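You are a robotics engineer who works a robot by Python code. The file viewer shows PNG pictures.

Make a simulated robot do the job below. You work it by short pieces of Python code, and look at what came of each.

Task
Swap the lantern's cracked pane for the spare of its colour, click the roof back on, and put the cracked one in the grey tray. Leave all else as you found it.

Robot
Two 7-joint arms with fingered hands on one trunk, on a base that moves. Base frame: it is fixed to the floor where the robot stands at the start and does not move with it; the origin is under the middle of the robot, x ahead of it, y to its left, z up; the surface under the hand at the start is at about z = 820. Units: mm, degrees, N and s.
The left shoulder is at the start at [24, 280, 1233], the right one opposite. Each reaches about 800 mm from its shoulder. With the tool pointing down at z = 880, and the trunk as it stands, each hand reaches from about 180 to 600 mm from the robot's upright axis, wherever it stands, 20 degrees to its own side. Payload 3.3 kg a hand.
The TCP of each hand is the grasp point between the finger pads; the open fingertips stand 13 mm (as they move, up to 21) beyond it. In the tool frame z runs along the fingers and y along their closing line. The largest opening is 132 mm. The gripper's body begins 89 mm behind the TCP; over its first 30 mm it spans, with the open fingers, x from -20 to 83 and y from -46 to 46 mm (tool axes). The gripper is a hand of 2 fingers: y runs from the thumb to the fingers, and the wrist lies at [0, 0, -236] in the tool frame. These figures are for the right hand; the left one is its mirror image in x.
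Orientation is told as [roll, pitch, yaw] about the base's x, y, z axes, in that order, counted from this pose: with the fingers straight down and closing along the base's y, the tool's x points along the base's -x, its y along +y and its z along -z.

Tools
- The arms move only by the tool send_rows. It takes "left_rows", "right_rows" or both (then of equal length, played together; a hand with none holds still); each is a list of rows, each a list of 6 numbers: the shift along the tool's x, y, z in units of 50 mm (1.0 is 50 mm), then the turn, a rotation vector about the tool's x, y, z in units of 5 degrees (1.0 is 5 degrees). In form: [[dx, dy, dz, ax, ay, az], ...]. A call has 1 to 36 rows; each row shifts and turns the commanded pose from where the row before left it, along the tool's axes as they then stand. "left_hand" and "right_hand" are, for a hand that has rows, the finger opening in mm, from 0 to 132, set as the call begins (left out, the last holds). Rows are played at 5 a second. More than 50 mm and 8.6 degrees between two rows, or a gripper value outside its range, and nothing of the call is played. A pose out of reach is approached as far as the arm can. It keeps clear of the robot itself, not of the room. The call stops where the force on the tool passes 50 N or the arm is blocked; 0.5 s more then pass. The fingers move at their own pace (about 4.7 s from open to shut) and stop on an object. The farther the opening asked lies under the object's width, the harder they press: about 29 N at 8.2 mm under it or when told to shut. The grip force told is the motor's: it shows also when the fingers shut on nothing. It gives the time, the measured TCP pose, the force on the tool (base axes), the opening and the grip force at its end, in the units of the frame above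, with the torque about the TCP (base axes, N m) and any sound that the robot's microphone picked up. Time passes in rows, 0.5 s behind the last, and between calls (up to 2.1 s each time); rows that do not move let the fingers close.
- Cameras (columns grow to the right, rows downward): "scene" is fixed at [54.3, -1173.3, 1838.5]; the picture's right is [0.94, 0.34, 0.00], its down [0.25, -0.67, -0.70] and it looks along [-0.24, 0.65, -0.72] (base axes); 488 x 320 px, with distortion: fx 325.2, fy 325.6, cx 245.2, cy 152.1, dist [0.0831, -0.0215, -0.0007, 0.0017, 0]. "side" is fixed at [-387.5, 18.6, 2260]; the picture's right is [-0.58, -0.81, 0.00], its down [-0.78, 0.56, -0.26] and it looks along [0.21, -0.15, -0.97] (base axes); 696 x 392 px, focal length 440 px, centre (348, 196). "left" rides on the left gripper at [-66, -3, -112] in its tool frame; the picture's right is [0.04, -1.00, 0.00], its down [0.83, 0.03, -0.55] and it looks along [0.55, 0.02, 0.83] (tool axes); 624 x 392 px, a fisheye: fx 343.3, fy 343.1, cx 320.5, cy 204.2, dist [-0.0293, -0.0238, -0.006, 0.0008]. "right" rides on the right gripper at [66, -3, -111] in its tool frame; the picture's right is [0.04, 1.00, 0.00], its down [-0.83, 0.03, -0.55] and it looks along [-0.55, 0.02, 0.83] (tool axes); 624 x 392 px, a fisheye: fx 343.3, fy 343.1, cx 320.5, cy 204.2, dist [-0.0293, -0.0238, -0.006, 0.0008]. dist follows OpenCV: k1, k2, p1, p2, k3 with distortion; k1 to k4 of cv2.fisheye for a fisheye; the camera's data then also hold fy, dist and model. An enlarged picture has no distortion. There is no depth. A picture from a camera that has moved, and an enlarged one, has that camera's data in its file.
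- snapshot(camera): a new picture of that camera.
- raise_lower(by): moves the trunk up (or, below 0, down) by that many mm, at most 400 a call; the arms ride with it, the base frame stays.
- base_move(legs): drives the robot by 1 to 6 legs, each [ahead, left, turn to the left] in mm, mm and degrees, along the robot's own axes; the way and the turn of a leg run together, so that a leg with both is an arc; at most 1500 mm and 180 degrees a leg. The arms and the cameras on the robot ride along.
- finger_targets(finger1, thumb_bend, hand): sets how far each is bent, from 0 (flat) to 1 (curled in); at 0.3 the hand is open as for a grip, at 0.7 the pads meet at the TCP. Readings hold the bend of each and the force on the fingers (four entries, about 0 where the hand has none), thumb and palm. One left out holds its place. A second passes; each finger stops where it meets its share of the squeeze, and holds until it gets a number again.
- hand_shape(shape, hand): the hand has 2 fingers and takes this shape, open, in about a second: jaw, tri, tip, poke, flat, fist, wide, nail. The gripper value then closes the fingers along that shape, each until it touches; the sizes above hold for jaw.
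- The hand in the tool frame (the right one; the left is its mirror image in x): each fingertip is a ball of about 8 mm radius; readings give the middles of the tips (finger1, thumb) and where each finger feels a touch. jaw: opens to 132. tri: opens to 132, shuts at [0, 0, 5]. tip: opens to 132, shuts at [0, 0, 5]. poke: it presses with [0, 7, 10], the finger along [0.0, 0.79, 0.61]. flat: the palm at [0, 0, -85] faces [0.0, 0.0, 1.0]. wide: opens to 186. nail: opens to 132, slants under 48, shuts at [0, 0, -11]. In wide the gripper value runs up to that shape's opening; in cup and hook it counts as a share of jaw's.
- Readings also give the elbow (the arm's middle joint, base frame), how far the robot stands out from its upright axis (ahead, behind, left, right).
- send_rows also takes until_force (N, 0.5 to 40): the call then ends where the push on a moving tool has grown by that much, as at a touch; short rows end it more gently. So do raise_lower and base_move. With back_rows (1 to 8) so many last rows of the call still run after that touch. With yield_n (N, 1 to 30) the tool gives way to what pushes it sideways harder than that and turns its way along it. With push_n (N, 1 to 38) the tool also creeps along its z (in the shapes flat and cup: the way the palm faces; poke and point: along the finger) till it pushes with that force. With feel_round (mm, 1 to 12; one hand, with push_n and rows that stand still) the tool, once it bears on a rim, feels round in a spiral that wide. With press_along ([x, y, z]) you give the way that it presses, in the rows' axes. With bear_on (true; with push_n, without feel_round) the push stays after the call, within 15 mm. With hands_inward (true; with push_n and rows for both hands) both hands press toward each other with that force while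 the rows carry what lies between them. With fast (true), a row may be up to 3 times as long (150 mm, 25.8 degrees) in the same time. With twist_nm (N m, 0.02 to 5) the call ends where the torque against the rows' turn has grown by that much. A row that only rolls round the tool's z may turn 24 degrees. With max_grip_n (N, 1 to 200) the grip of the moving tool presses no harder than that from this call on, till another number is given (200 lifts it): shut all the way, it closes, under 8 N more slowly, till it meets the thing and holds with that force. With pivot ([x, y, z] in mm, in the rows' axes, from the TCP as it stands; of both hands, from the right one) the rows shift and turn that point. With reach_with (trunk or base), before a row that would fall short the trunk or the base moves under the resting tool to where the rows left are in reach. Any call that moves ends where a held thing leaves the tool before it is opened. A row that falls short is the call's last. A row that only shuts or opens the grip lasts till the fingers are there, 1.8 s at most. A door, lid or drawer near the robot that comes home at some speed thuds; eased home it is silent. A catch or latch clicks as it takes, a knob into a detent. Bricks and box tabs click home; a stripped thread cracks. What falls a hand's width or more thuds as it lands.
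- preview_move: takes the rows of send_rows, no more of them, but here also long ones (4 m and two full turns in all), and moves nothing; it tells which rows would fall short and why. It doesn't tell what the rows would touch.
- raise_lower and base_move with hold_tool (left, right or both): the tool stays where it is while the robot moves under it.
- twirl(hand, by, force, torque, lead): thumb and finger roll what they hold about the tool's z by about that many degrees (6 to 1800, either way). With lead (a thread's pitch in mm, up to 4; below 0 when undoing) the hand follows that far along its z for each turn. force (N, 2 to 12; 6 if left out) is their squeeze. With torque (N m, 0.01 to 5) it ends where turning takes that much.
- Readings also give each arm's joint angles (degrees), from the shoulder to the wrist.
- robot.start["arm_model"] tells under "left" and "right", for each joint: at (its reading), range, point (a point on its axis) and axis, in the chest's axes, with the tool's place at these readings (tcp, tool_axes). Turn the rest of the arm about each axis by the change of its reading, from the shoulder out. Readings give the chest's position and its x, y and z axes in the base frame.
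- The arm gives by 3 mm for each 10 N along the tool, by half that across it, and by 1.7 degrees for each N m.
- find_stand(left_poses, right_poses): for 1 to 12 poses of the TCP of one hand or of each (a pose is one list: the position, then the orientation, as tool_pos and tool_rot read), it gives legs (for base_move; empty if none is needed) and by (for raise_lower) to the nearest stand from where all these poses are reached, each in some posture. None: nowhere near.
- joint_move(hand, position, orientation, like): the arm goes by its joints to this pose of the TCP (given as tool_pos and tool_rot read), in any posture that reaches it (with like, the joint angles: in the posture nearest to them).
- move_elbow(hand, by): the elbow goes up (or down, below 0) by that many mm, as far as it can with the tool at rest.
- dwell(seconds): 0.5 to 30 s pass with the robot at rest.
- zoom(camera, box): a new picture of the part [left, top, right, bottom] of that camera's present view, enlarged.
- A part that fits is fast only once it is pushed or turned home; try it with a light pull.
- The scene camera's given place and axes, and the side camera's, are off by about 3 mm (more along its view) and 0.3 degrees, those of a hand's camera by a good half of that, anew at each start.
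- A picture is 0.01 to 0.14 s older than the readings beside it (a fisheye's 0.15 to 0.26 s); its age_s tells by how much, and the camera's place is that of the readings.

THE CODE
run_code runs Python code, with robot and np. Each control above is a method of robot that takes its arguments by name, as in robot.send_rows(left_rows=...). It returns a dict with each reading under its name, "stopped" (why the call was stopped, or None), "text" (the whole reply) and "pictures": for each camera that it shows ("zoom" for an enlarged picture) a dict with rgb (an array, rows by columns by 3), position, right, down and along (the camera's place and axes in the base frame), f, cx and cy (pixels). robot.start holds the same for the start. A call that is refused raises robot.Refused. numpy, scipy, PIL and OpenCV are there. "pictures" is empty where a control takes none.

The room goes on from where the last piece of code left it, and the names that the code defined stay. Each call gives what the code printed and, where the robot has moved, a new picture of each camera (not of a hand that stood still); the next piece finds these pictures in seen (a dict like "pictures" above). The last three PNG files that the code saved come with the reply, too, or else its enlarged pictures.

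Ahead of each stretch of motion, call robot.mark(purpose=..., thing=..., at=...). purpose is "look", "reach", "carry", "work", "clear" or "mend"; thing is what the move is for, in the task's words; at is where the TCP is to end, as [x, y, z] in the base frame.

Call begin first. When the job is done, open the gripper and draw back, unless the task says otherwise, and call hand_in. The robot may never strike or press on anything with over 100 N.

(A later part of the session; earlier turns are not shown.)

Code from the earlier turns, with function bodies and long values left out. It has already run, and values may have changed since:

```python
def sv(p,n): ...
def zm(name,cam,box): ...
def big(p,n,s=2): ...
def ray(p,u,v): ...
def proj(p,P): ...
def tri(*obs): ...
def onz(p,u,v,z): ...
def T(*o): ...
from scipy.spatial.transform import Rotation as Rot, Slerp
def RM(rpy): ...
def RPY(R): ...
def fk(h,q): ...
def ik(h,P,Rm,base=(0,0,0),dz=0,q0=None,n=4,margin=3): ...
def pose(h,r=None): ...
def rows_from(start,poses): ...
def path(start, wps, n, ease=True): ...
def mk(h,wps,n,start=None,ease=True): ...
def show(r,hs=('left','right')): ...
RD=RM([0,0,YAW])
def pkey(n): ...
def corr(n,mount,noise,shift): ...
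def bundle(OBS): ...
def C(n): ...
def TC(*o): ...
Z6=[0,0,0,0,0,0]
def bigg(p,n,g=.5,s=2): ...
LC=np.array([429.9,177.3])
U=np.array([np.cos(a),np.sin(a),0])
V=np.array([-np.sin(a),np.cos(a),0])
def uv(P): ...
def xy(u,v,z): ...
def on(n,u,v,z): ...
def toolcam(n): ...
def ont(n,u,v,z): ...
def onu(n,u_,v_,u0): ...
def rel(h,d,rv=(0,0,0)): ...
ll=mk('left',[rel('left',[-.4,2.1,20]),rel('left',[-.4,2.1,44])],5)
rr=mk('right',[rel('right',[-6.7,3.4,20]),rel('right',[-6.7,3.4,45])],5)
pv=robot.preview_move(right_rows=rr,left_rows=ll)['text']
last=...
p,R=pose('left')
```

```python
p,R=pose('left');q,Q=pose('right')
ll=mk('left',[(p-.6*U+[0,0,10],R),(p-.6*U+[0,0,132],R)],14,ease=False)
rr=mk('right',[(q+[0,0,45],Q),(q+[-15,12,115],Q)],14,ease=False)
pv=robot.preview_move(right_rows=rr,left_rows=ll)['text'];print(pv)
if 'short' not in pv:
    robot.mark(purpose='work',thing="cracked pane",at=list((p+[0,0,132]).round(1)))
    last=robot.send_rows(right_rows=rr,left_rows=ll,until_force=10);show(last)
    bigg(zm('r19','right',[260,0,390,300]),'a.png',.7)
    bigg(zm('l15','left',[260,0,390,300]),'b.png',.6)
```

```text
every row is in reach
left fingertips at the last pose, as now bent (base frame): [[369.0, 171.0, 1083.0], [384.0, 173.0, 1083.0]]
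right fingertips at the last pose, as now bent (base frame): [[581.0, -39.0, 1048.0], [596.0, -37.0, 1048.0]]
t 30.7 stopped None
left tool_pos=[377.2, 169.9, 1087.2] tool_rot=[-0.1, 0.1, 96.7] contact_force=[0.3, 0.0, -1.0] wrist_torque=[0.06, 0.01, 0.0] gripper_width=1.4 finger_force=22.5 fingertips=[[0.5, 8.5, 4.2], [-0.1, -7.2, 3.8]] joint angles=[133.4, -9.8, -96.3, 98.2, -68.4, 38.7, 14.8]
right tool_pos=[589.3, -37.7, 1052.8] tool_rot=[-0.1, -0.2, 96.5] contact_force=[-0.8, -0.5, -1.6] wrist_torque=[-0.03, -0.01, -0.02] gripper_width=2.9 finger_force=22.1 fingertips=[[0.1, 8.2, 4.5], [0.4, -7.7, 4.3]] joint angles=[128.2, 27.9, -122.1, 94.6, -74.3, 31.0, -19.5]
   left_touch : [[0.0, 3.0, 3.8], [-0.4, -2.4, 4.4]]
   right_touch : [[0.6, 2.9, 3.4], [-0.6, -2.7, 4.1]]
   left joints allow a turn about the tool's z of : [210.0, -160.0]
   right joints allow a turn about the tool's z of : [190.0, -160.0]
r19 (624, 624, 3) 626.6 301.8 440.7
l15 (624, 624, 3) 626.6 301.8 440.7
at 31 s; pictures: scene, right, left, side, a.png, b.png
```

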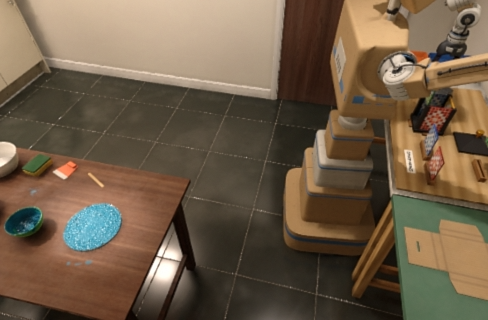

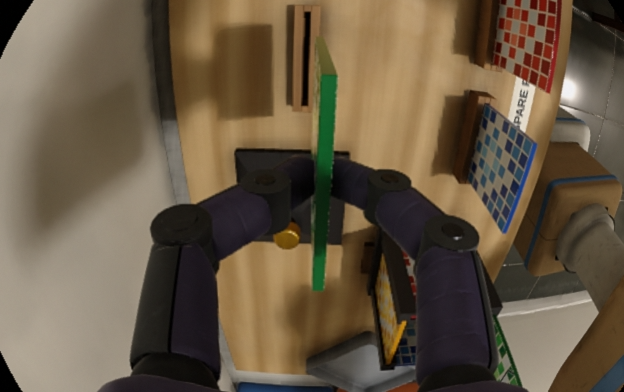

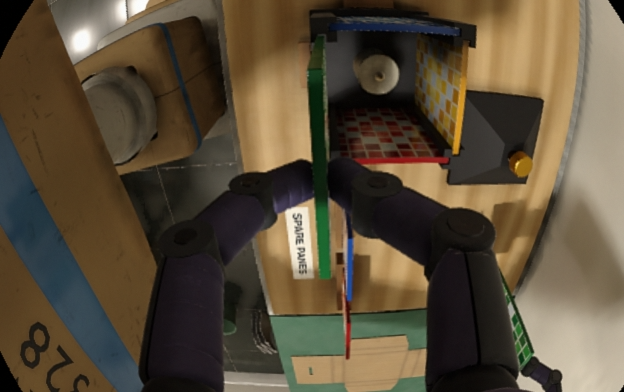

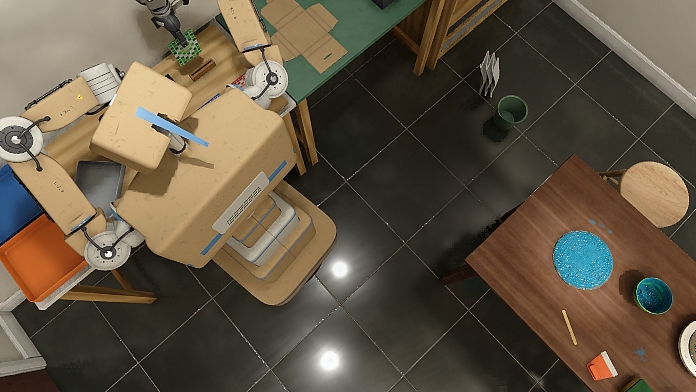

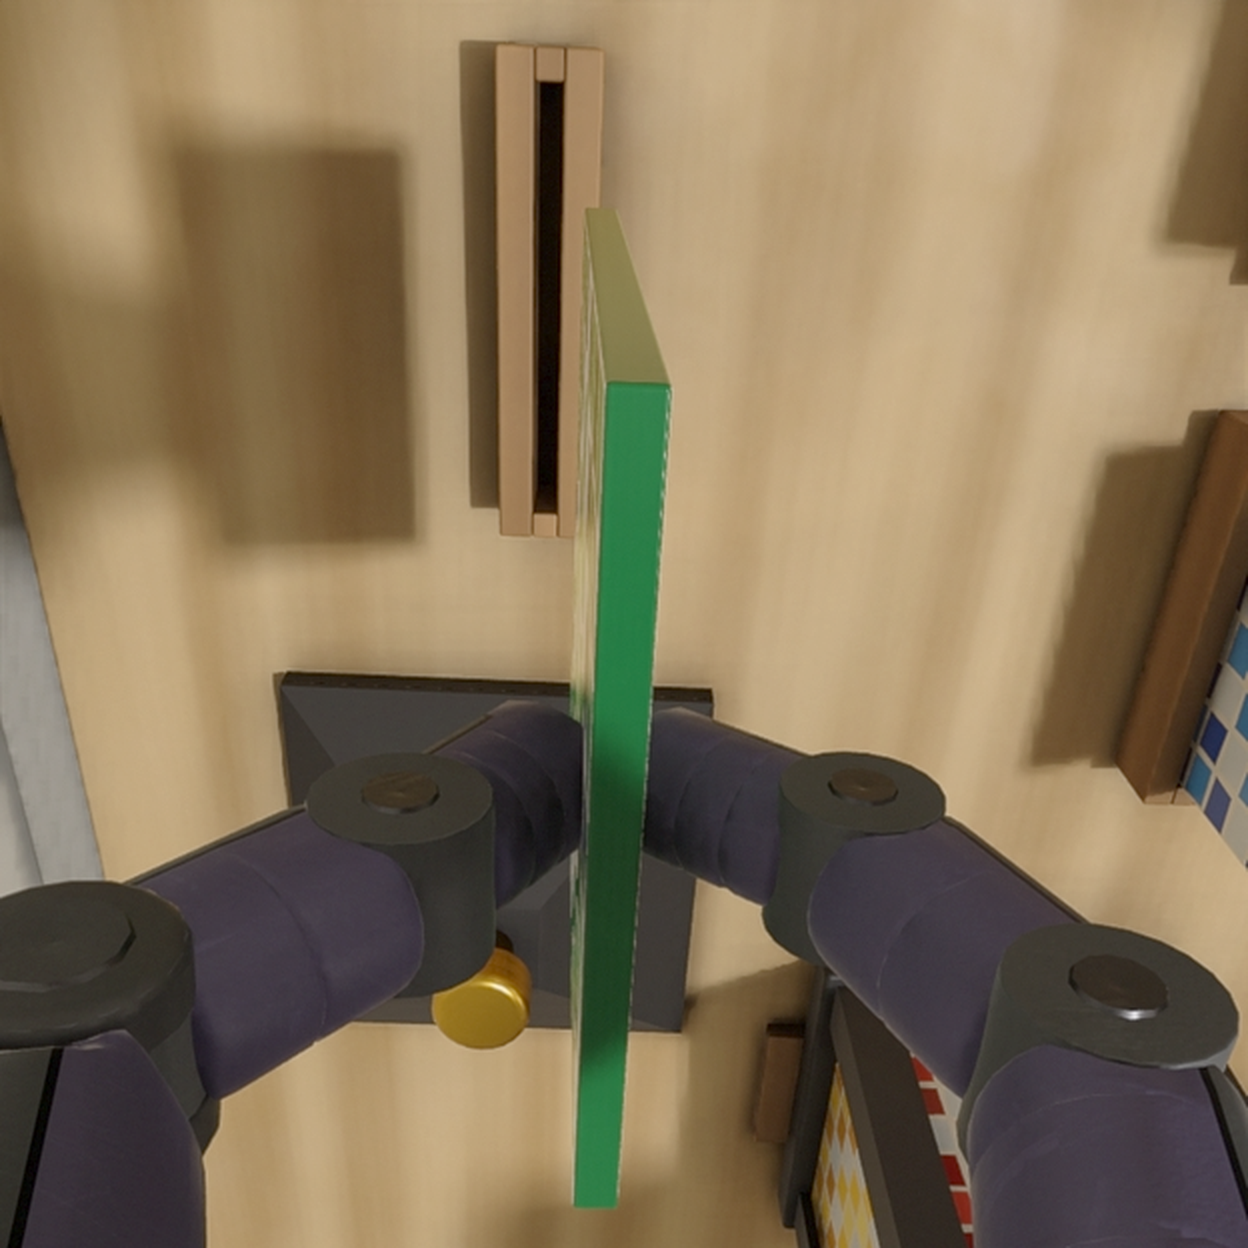

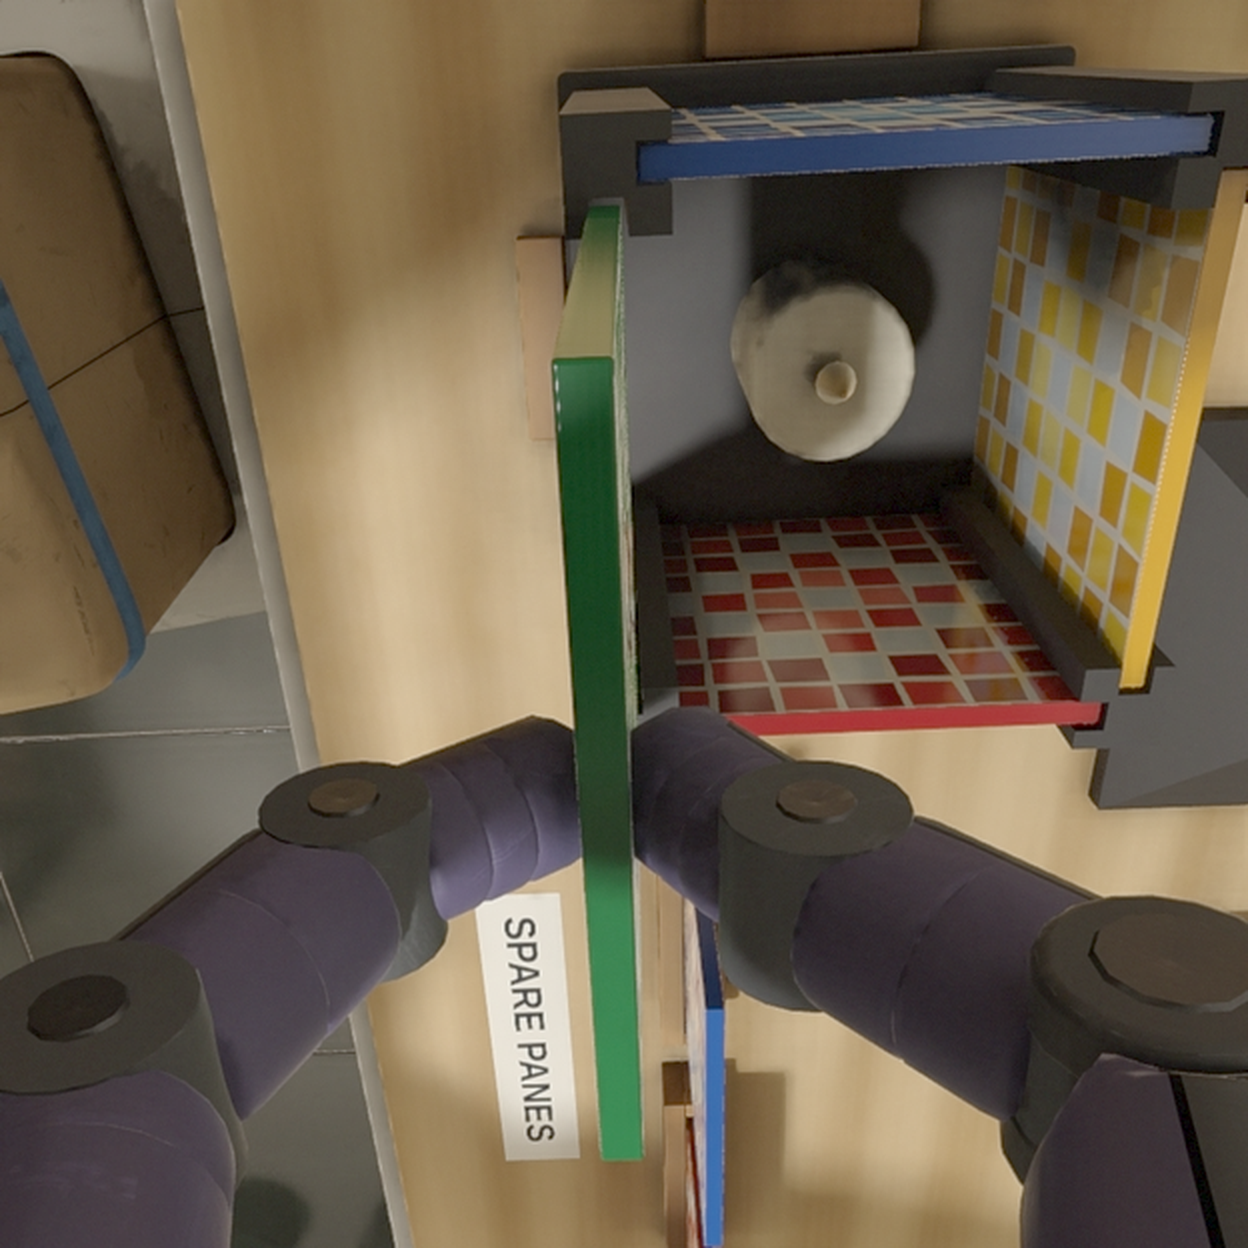

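```python
for z in (-17,-15,-13):
    print('R',z,[ont('r19',u,v,z)[:2] for u,v in [(607,381),(670,384),(574,1206),(618,1207)]])
print('R bottom',[ont('r19',u,v,99)[:2] for u,v in [(586,209),(615,209)]])
for z in (-14,-10,-8):
    print('L',z,[ont('l15',u,v,z)[:2] for u,v in [(553,360),(613,358),(599,1160),(643,1159)]])
print('L bottom',[ont('l15',u,v,104)[:2] for u,v in [(589,208),(620,206)]])
bigg(zm('r20','right',[440,250,560,392]),'a.png',.6)
bigg(zm('d5','side',[150,10,220,85]),'b.png',.8)
bigg(zm('s8','scene',[395,65,465,125]),'c.png',.6)
```

```text
R -17 [array([45.19, -1.64]), array([45.17,  2.9 ]), array([-40.89,  -1.66]), array([-40.85,   3.18])]
R -15 [array([44.77, -1.61]), array([44.75,  3.02]), array([-43.12,  -1.64]), array([-43.09,   3.3 ])]
R -13 [array([44.35, -1.59]), array([44.33,  3.14]), array([-45.36,  -1.61]), array([-45.32,   3.43])]
R bottom [array([44.99, -4.48]), array([45.16, -0.16])]
L -14 [array([-46.15,   2.87]), array([-46.1 ,  -1.51]), array([35.85,  3.2 ]), array([35.91, -1.6 ])]
L -10 [array([-45.39,   3.05]), array([-45.34,  -1.51]), array([39.99,  3.39]), array([40.05, -1.6 ])]
L -8 [array([-45.01,   3.14]), array([-44.95,  -1.51]), array([42.06,  3.49]), array([42.12, -1.6 ])]
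L bottom [array([-45.07,   1.33]), array([-45.14,  -3.38])]
r20 (624, 624, 3) 906.9 -332.8 -127.4
d5 (392, 696, 3) 2298.4 1199.9 972.2
s8 (321, 488, 3) 1773.2 -733.9 463.2
at 31 s; pictures: a.png, b.png, c.png
```

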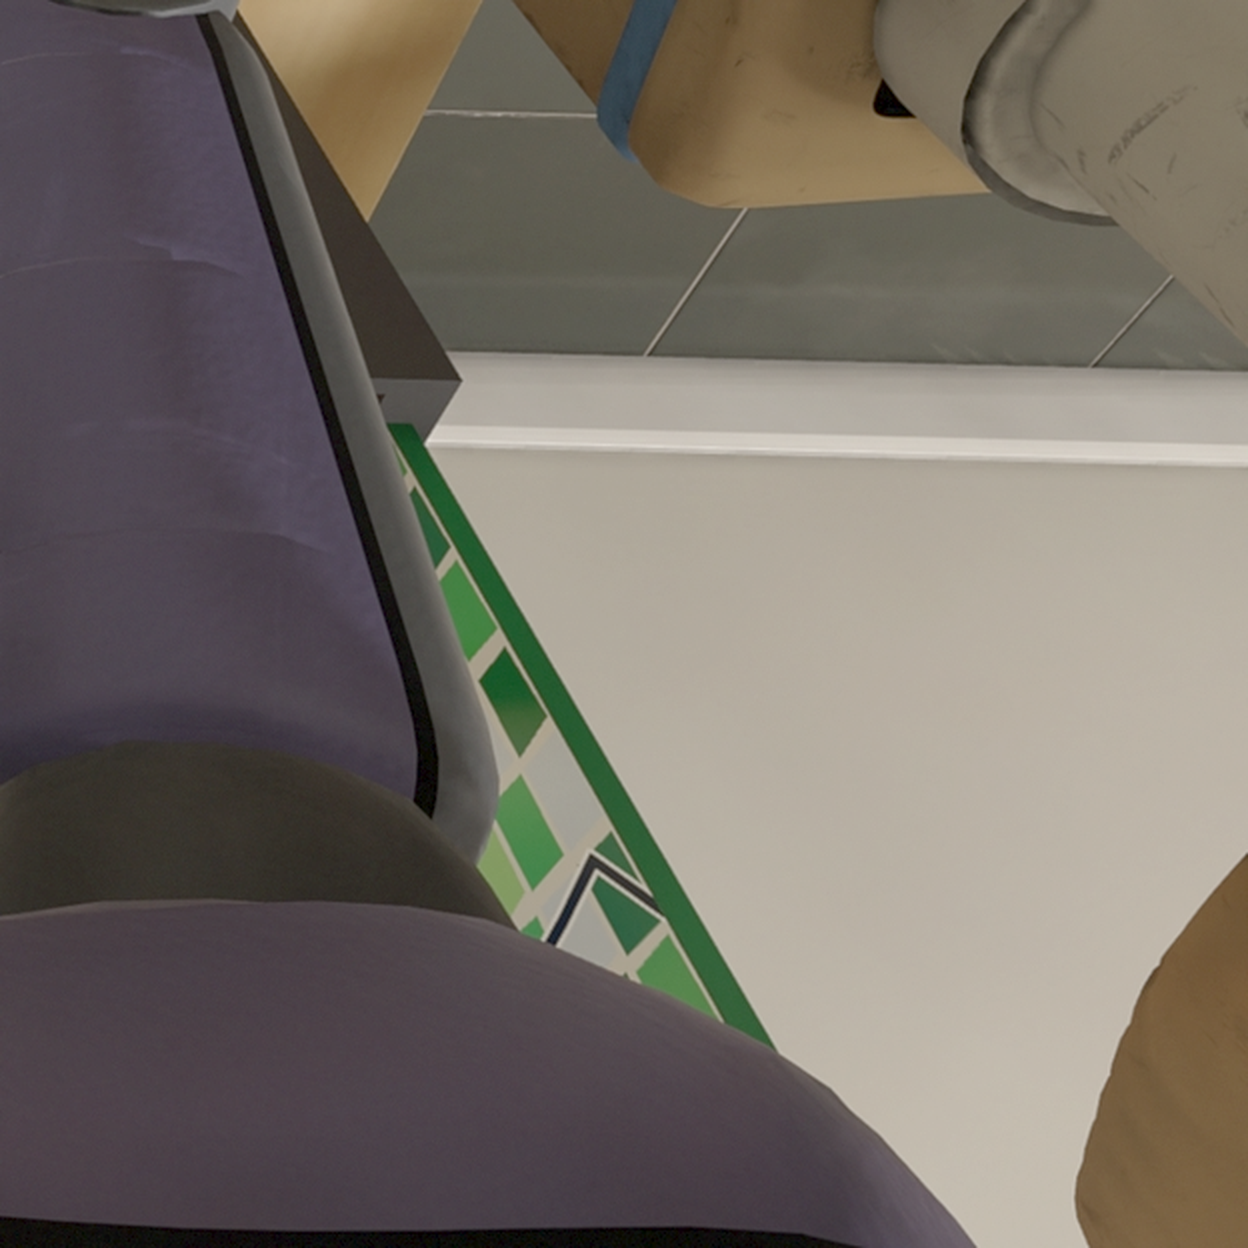

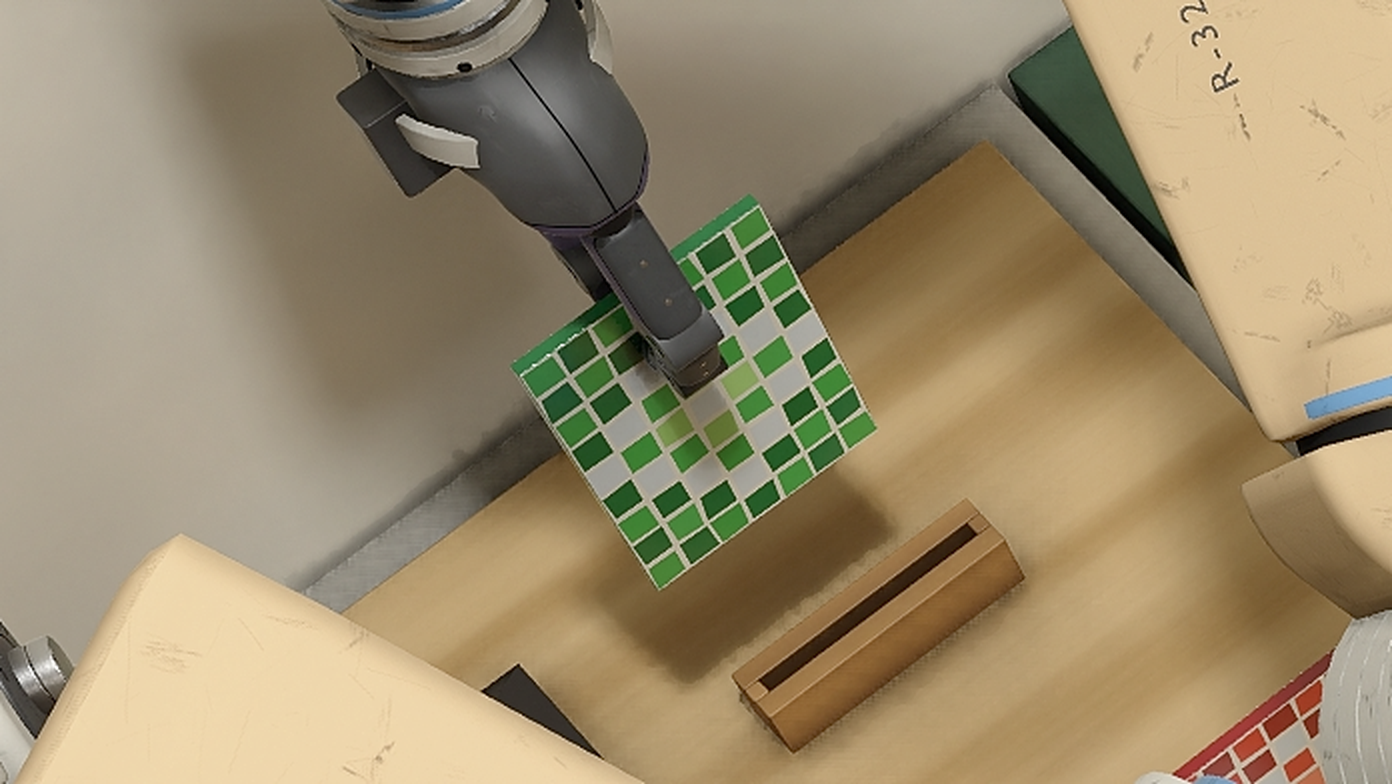

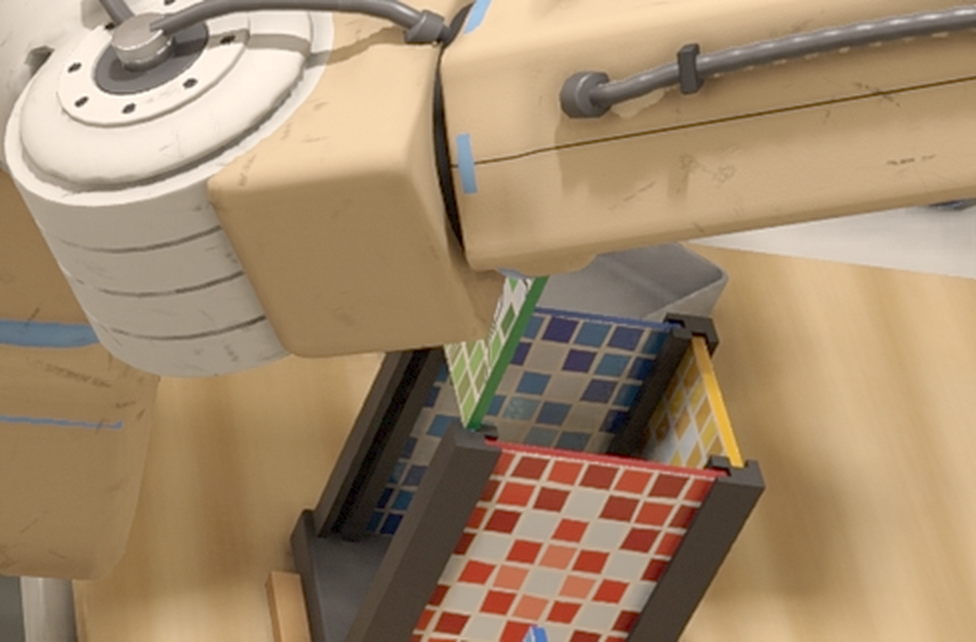

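```python
RS=RD@Rot.from_euler('x',-1.55,degrees=True).as_matrix()
BC=np.array([1.0,-2.3,99])
G=np.array([378.3,171.9,971.5])
tgt=G+[0,0,12]-RS@BC;print(tgt)
p,R=pose('left');q,Q=pose('right')
ll=mk('left',[(p+[0,0,12],R),(xy(-45,50,1104),RD),(xy(-32,130,1090),RD),(xy(-24,180,1005),RD)],10)+[Z6]*5
rr=mk('right',[([560,-15,1085],RS),([470,60,1100],RS),(tgt+[10,-15,12],RS),(tgt,RS)],15)
pv=robot.preview_move(right_rows=rr,left_rows=ll)['text'];print(pv)
if 'short' not in pv:
    robot.mark(purpose='carry',thing="green spare pane",at=list(tgt.round(1)))
    last=robot.send_rows(right_rows=rr,left_rows=ll);show(last)
    bigg(zm('r21','right',[270,0,370,190]),'a.png',.6)
    bigg(zm('l16','left',[240,290,360,392]),'b.png',.6)
```

```text
[ 378.56127561  172.93690207 1082.52598936]
every row is in reach
left fingertips at the last pose, as now bent (base frame): [[378.0, 354.0, 1001.0], [393.0, 356.0, 1001.0]]
right fingertips at the last pose, as now bent (base frame): [[369.0, 172.0, 1078.0], [384.0, 173.0, 1078.0]]
t 34.9 stopped None
left tool_pos=[385.2, 354.5, 1004.7] tool_rot=[0.1, -0.1, 96.5] contact_force=[0.3, -0.2, -1.7] wrist_torque=[-0.01, 0.0, 0.0] gripper_width=1.4 finger_force=21.7 fingertips=[[0.5, 8.5, 4.2], [-0.1, -7.2, 3.8]] joint angles=[123.1, 19.4, -111.7, 119.6, -66.4, 21.1, 0.2]
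right tool_pos=[378.3, 173.0, 1080.2] tool_rot=[1.8, 0.2, 96.9] contact_force=[-0.3, -0.2, -1.5] wrist_torque=[0.03, -0.04, 0.01] gripper_width=2.9 finger_force=22.5 fingertips=[[0.1, 8.2, 4.5], [0.4, -7.7, 4.3]] joint angles=[134.0, -5.4, -99.9, 103.1, -63.5, 39.6, 32.4]
   left_touch : [[0.7, 2.2, 3.8], [0.4, -2.2, 3.9]]
   right_touch : [[-0.4, 2.9, 4.1], [0.2, -1.7, 4.5]]
   left joints allow a turn about the tool's z of : [170.0, -170.0]
   right joints allow a turn about the tool's z of : [140.0, -220.0]
r21 (624, 624, 3) 952.1 313.3 663.4
l16 (624, 624, 3) 1550.1 420.9 -378.7
at 35 s; pictures: scene, right, left, side, a.png, b.png
```

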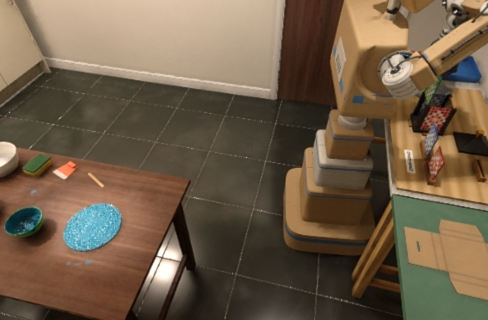

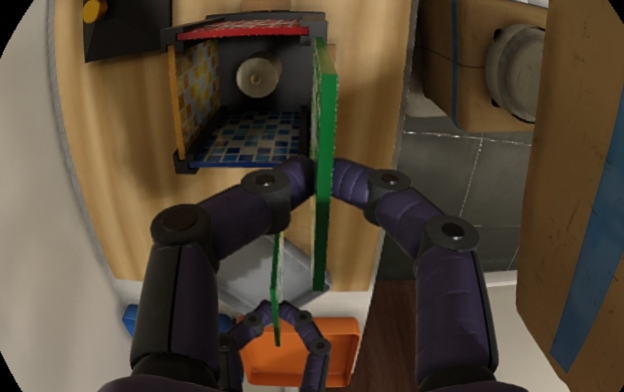

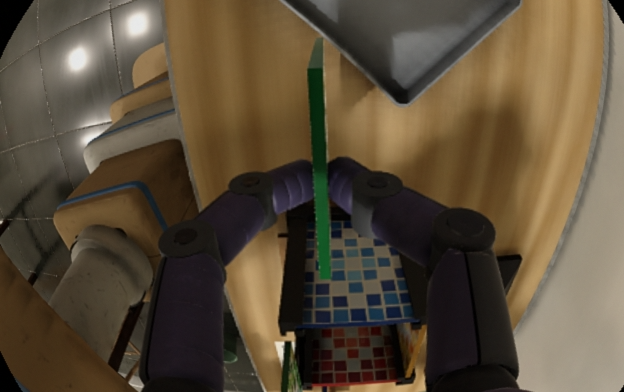

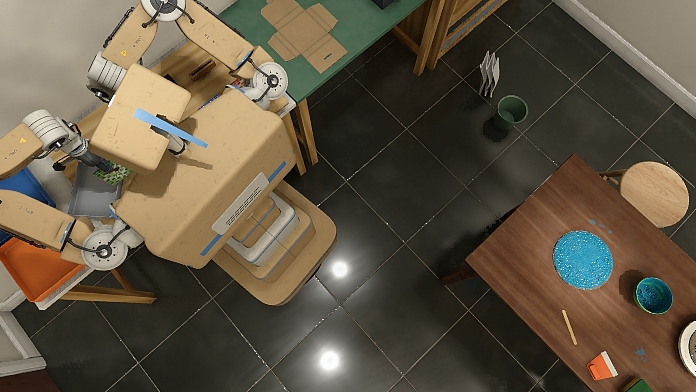

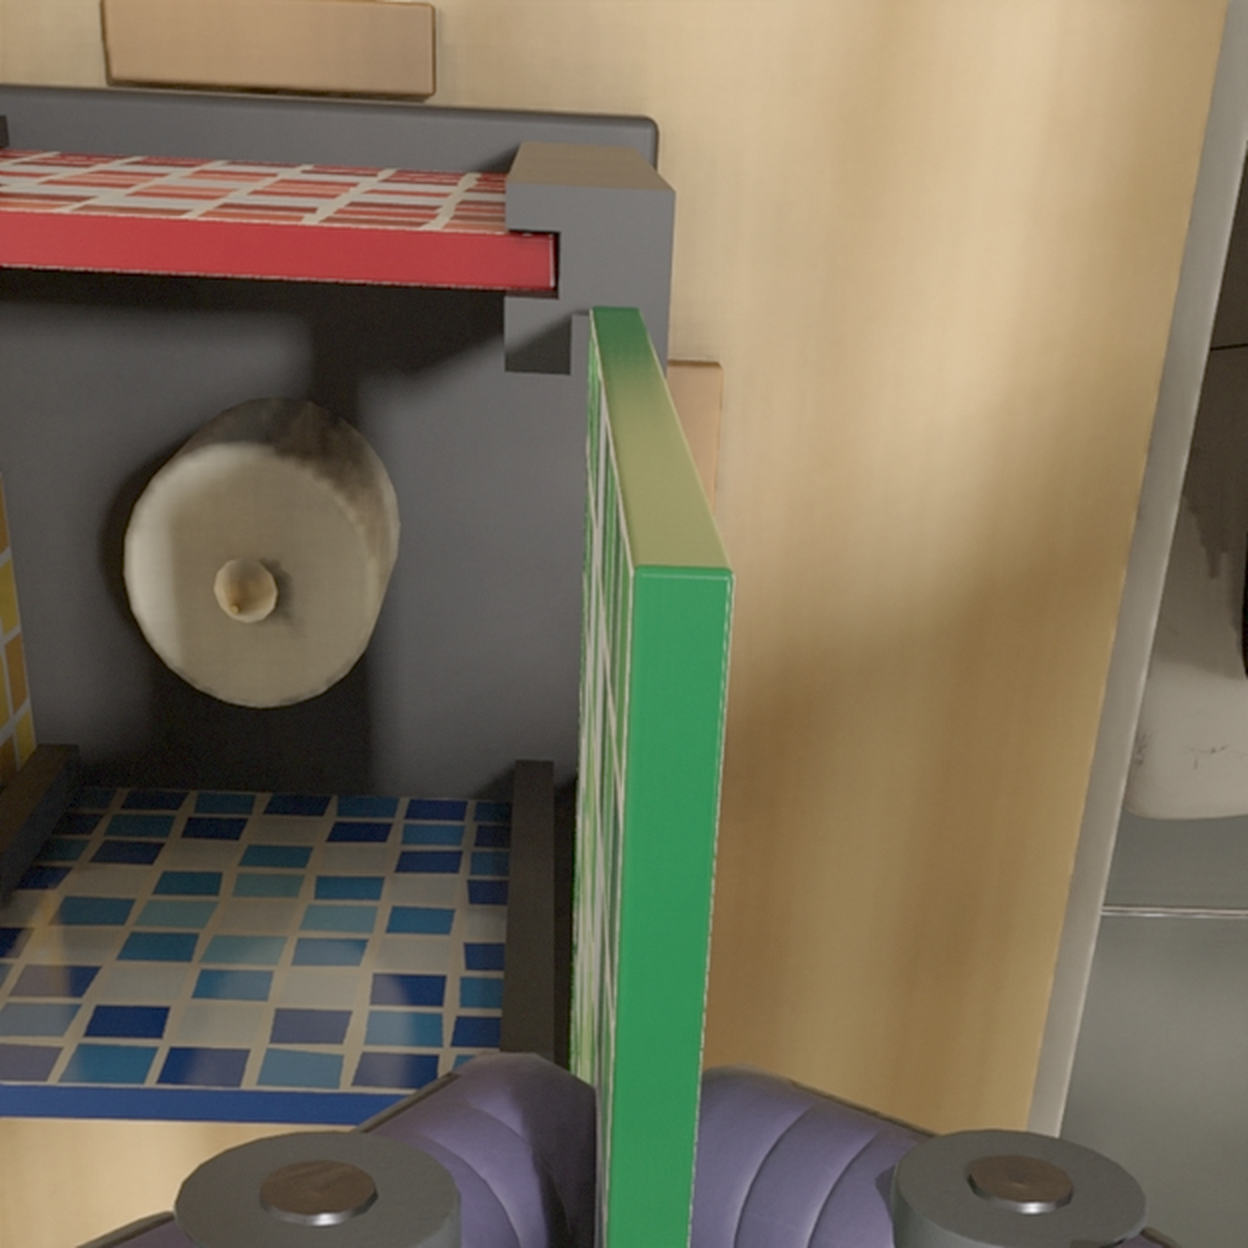

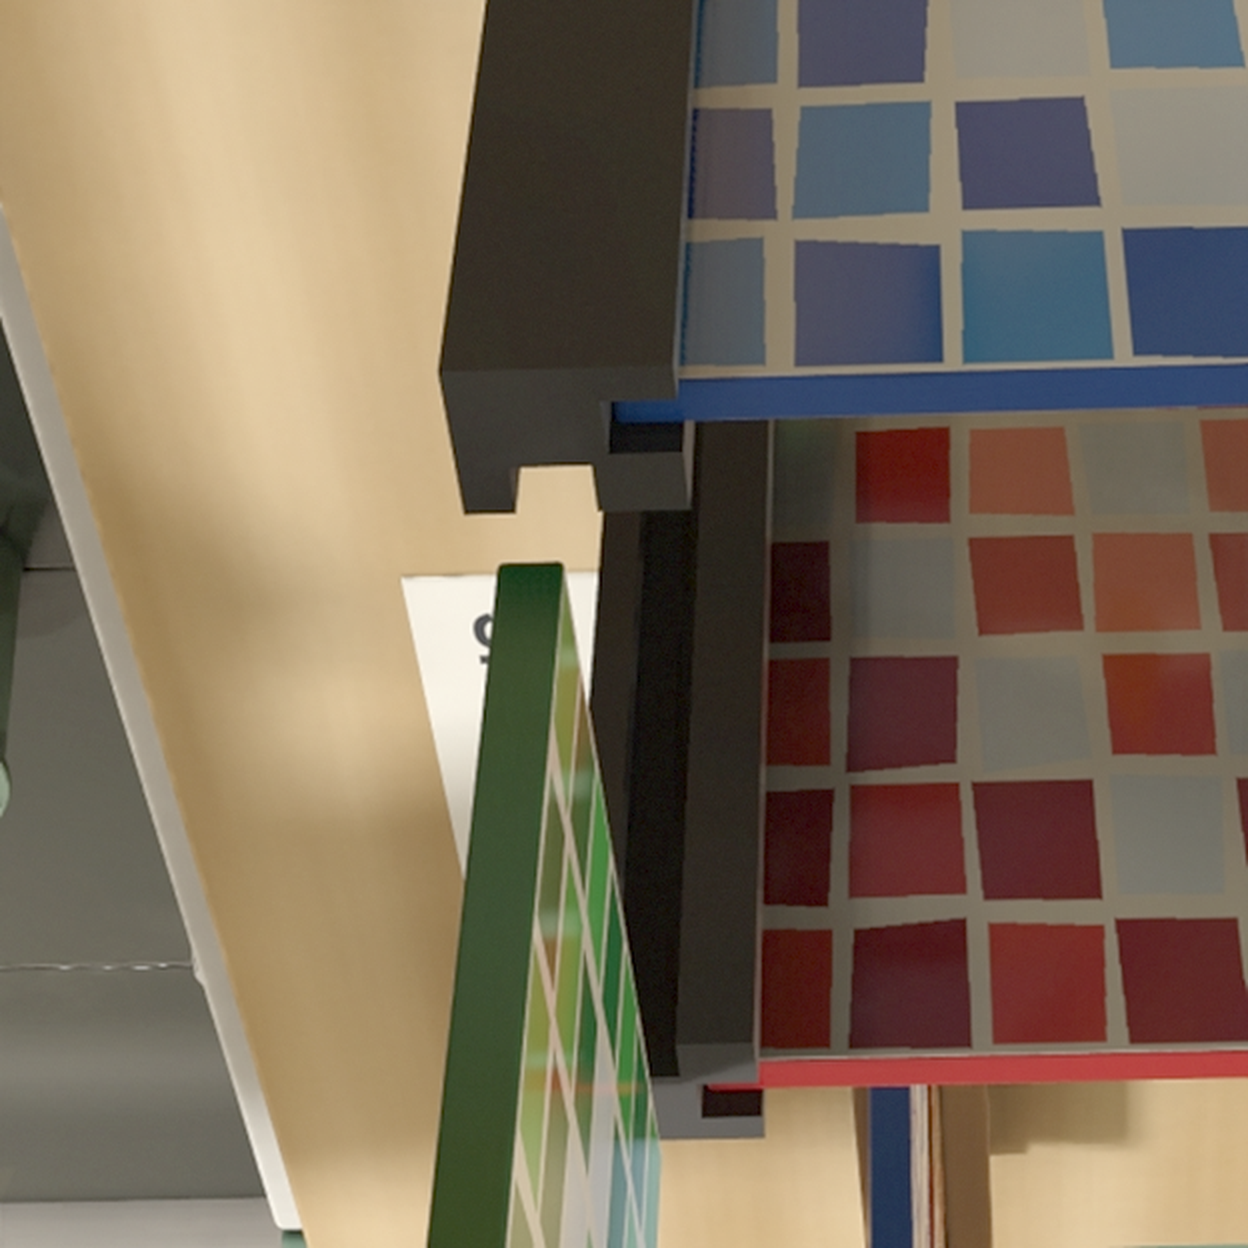

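```python
def uvf(P): d=np.array(P,float)-[LC[0],LC[1],0];return np.array([d@U,d@V,P[2]])
def onf(n,u,v,z):
    o,d=ray(C(n),u/2,v/2);return uvf(o+d*(z-o[2])/d[2]).round(2)
def onv(n,u_,v_,v0):
    o,d=ray(C(n),u_/2,v_/2);t=(v0-(o-xy(0,0,0))@V)/(d@V);return uvf(o+t*d).round(2)
ZP=971.5
print('R groove',[onf('r21',u,v,ZP)[:2] for u,v in [(571,315),(570,374),(676,190),(506,183),(505,371)]])
print('R far post foot',[onf('r21',u,v,854.5)[:2] for u,v in [(553,762),(515,760)]],'near foot',[onf('r21',u,v,854.5)[:2] for u,v in [(522,142),(635,148)]])
print('L groove',[onf('l16',u,v,ZP)[:2] for u,v in [(510,467),(592,464),(517,513),(599,510),(440,373),(676,1045),(679,1077),(764,1137),(673,365)]])
for h in (8,10,12):
    print(h,'R pane',[onf('r21',u,v,ZP+h)[:2] for u,v in [(592,308),(638,309)]],'L pane',[onf('l16',u,v,ZP+h)[:2] for u,v in [(499,564),(564,563),(660,1155)]])
print('L edge up',onv('l16',499,564,44),onv('l16',426,1247,44),'post',onv('l16',440,373,56),onv('l16',486,0,56))
bigg(zm('r22','right',[295,10,345,65]),'a.png',.6)
bigg(zm('l17','left',[262,312,318,368]),'b.png',.6)
bigg(zm('s9','scene',[400,70,460,115]),'c.png',.6)
```

```text
R groove [array([-44.51, -43.95]), array([-44.56, -38.41]), array([-54.8 , -55.58]), array([-37.65, -55.47]), array([-37.69, -38.42])]
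R far post foot [array([-44.08,  38.55]), array([-37.28,  38.42])] near foot [array([-37.3 , -55.62]), array([-54.48, -55.58])]
L groove [array([-53.05,  42.03]), array([-46.87,  42.14]), array([-53.09,  36.37]), array([-46.83,  36.49]), array([-57.04,  53.3 ]), array([-46.67, -42.27]), array([-46.8, -47.9]), array([-39.7 , -59.09]), array([-39.95,  53.52])]
8 R pane [array([-46.54, -45.43]), array([-51.15, -45.53])] L pane [array([-53.13,  41.96]), array([-48.38,  41.89]), array([-47.91, -44.99])]
10 R pane [array([-46.5 , -45.62]), array([-51.08, -45.72])] L pane [array([-52.63,  44.95]), array([-47.95,  44.88]), array([-47.49, -40.72])]
12 R pane [array([-46.47, -45.8 ]), array([-51. , -45.9])] L pane [array([-52.14,  47.94]), array([-47.53,  47.87]), array([-47.07, -36.46])]
L edge up [-52.79  44.   980.87] [ -52.93   44.   1026.14] post [-56.51  56.   973.53] [-56.67  56.   937.81]
r22 (624, 624, 3) 2327.8 315.5 1567.6
l17 (624, 624, 3) 2327.8 540.6 -683.5
s9 (321, 488, 3) 2356.5 -1055.9 580.2
at 35 s; pictures: a.png, b.png, c.png
```

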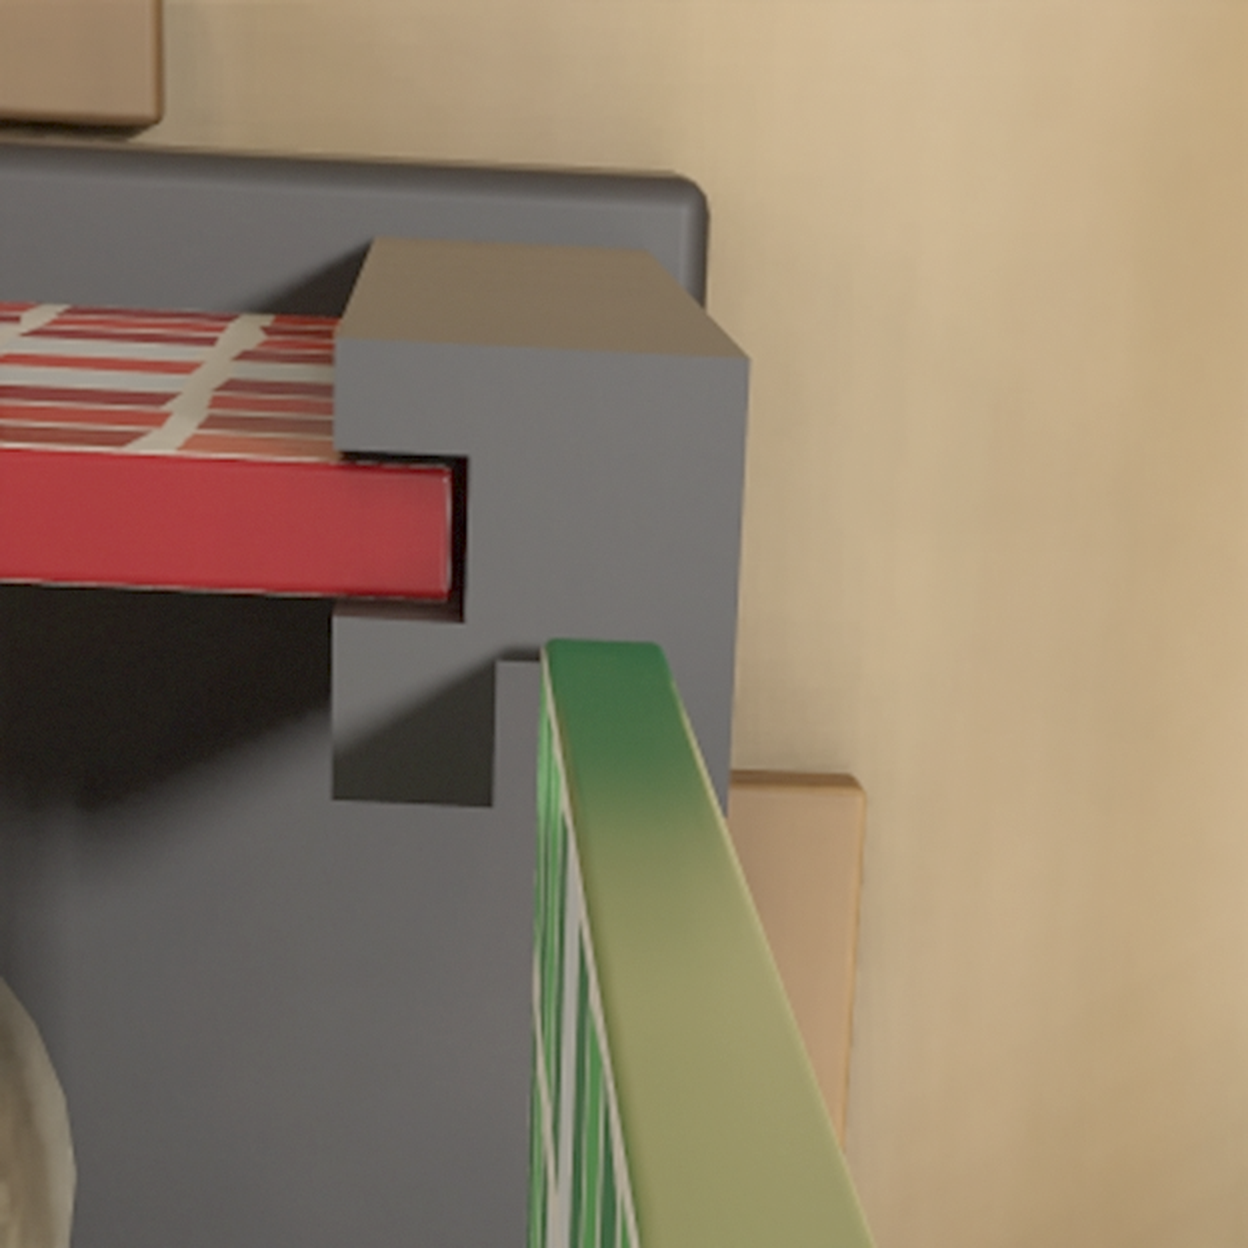

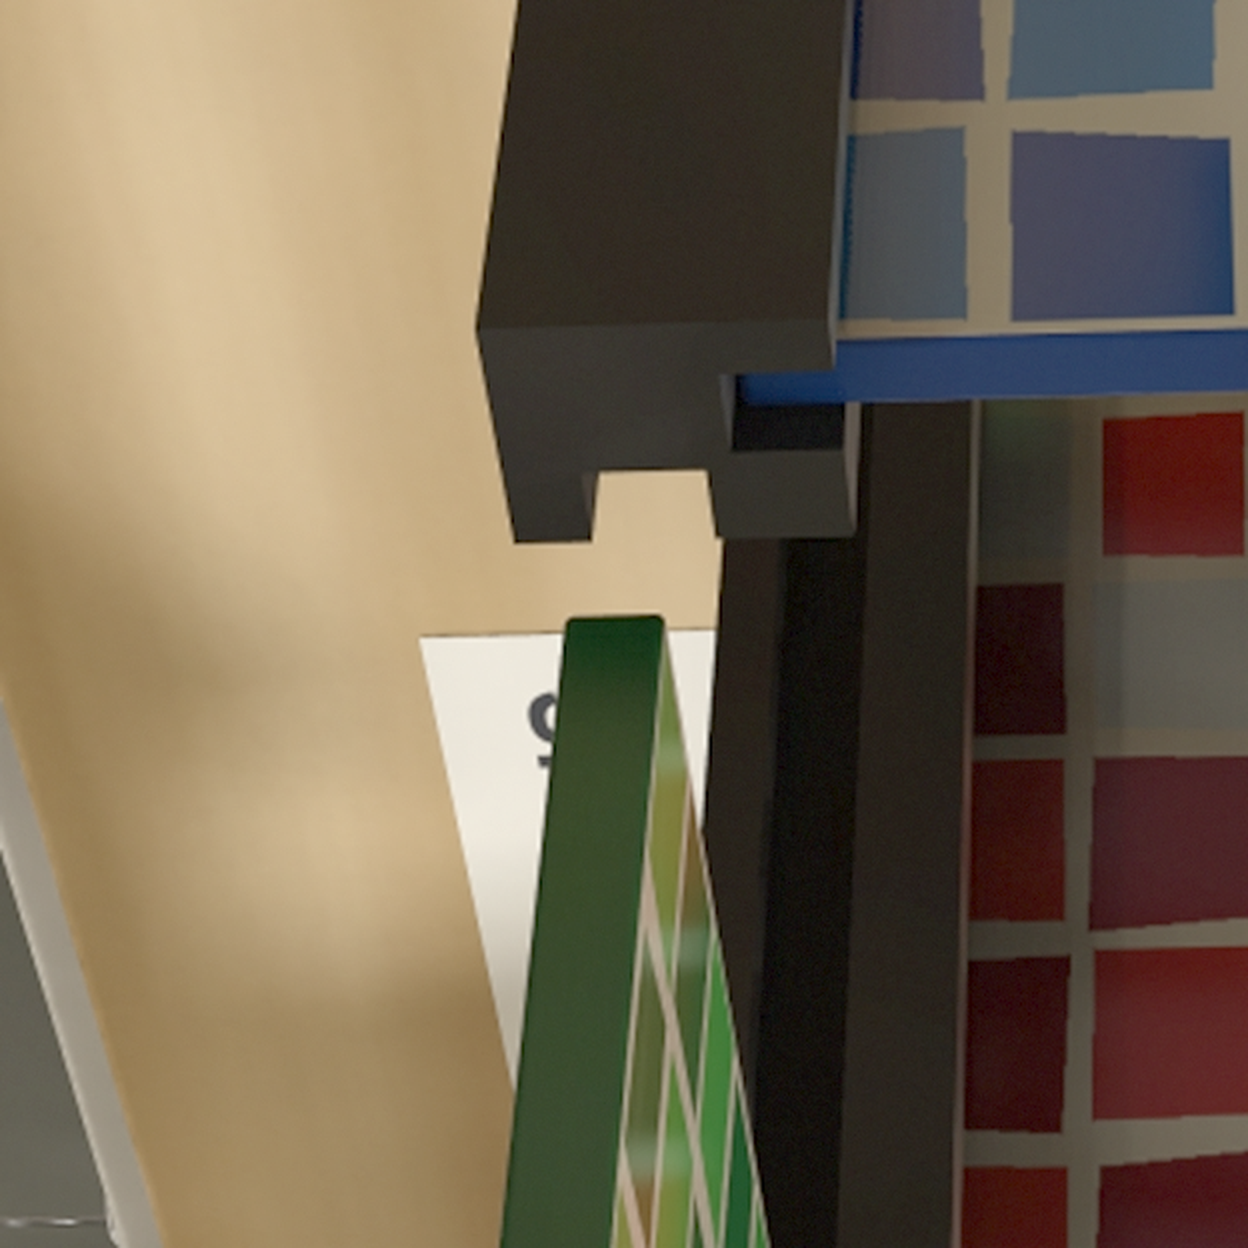

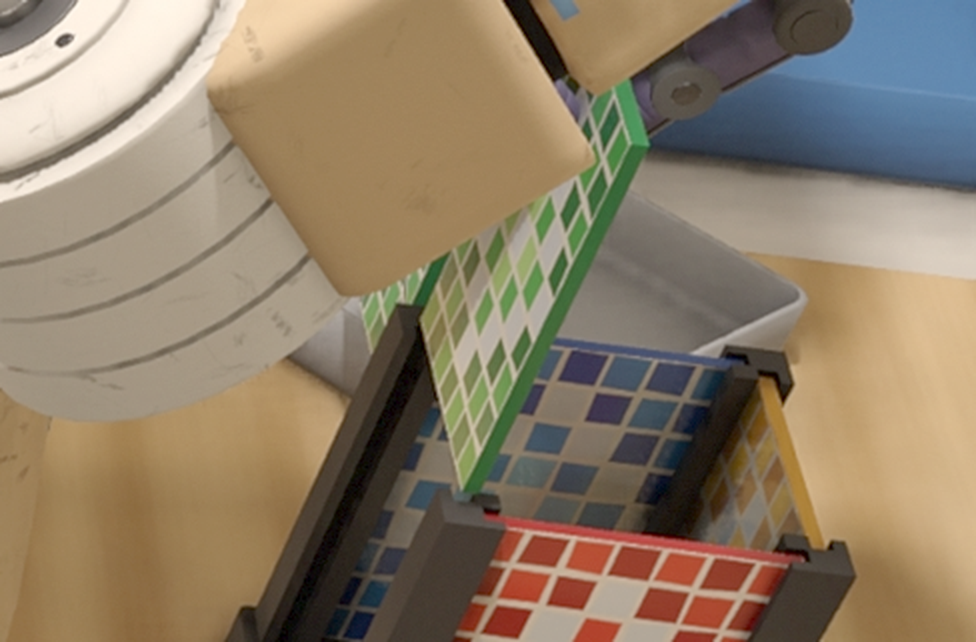

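```python
def mv(h,d,n=1,R=None,ease=False):
    p,Q=pose(h);return mk(h,[(p+np.array(d,float),Q if R is None else R)],n,ease=ease)
robot.mark(purpose='carry',thing="green spare pane",at=[379.3,175.4,956])
last=robot.send_rows(right_rows=mv('right',1.25*U+2.3*V+[0,0,-3],2)+[Z6]);show(last,['right'])
bigg(zm('r23','right',[295,10,345,65]),'a.png',.6)
bigg(zm('l18','left',[262,312,318,368]),'b.png',.6)
```

```text
t 35.8 stopped None
right tool_pos=[379.2, 174.2, 1078.2] tool_rot=[1.8, 0.2, 96.9] contact_force=[0.2, 0.0, -0.9] wrist_torque=[0.02, -0.01, 0.01] gripper_width=2.5 finger_force=21.6 fingertips=[[0.1, 8.2, 4.5], [0.4, -7.7, 4.3]] joint angles=[133.7, -5.9, -100.3, 102.4, -63.4, 39.5, 32.0]
   left_touch : [[0.2, 2.8, 3.7], [0.0, -1.5, 3.4]]
   right_touch : [[0.5, 3.3, 4.3], [0.5, -1.7, 4.2]]
   right joints allow a turn about the tool's z of : [140.0, -220.0]
r23 (624, 624, 3) 2327.8 315.5 1567.6
l18 (624, 624, 3) 2327.8 540.6 -683.5
at 36 s; pictures: scene, side, a.png, b.png
```

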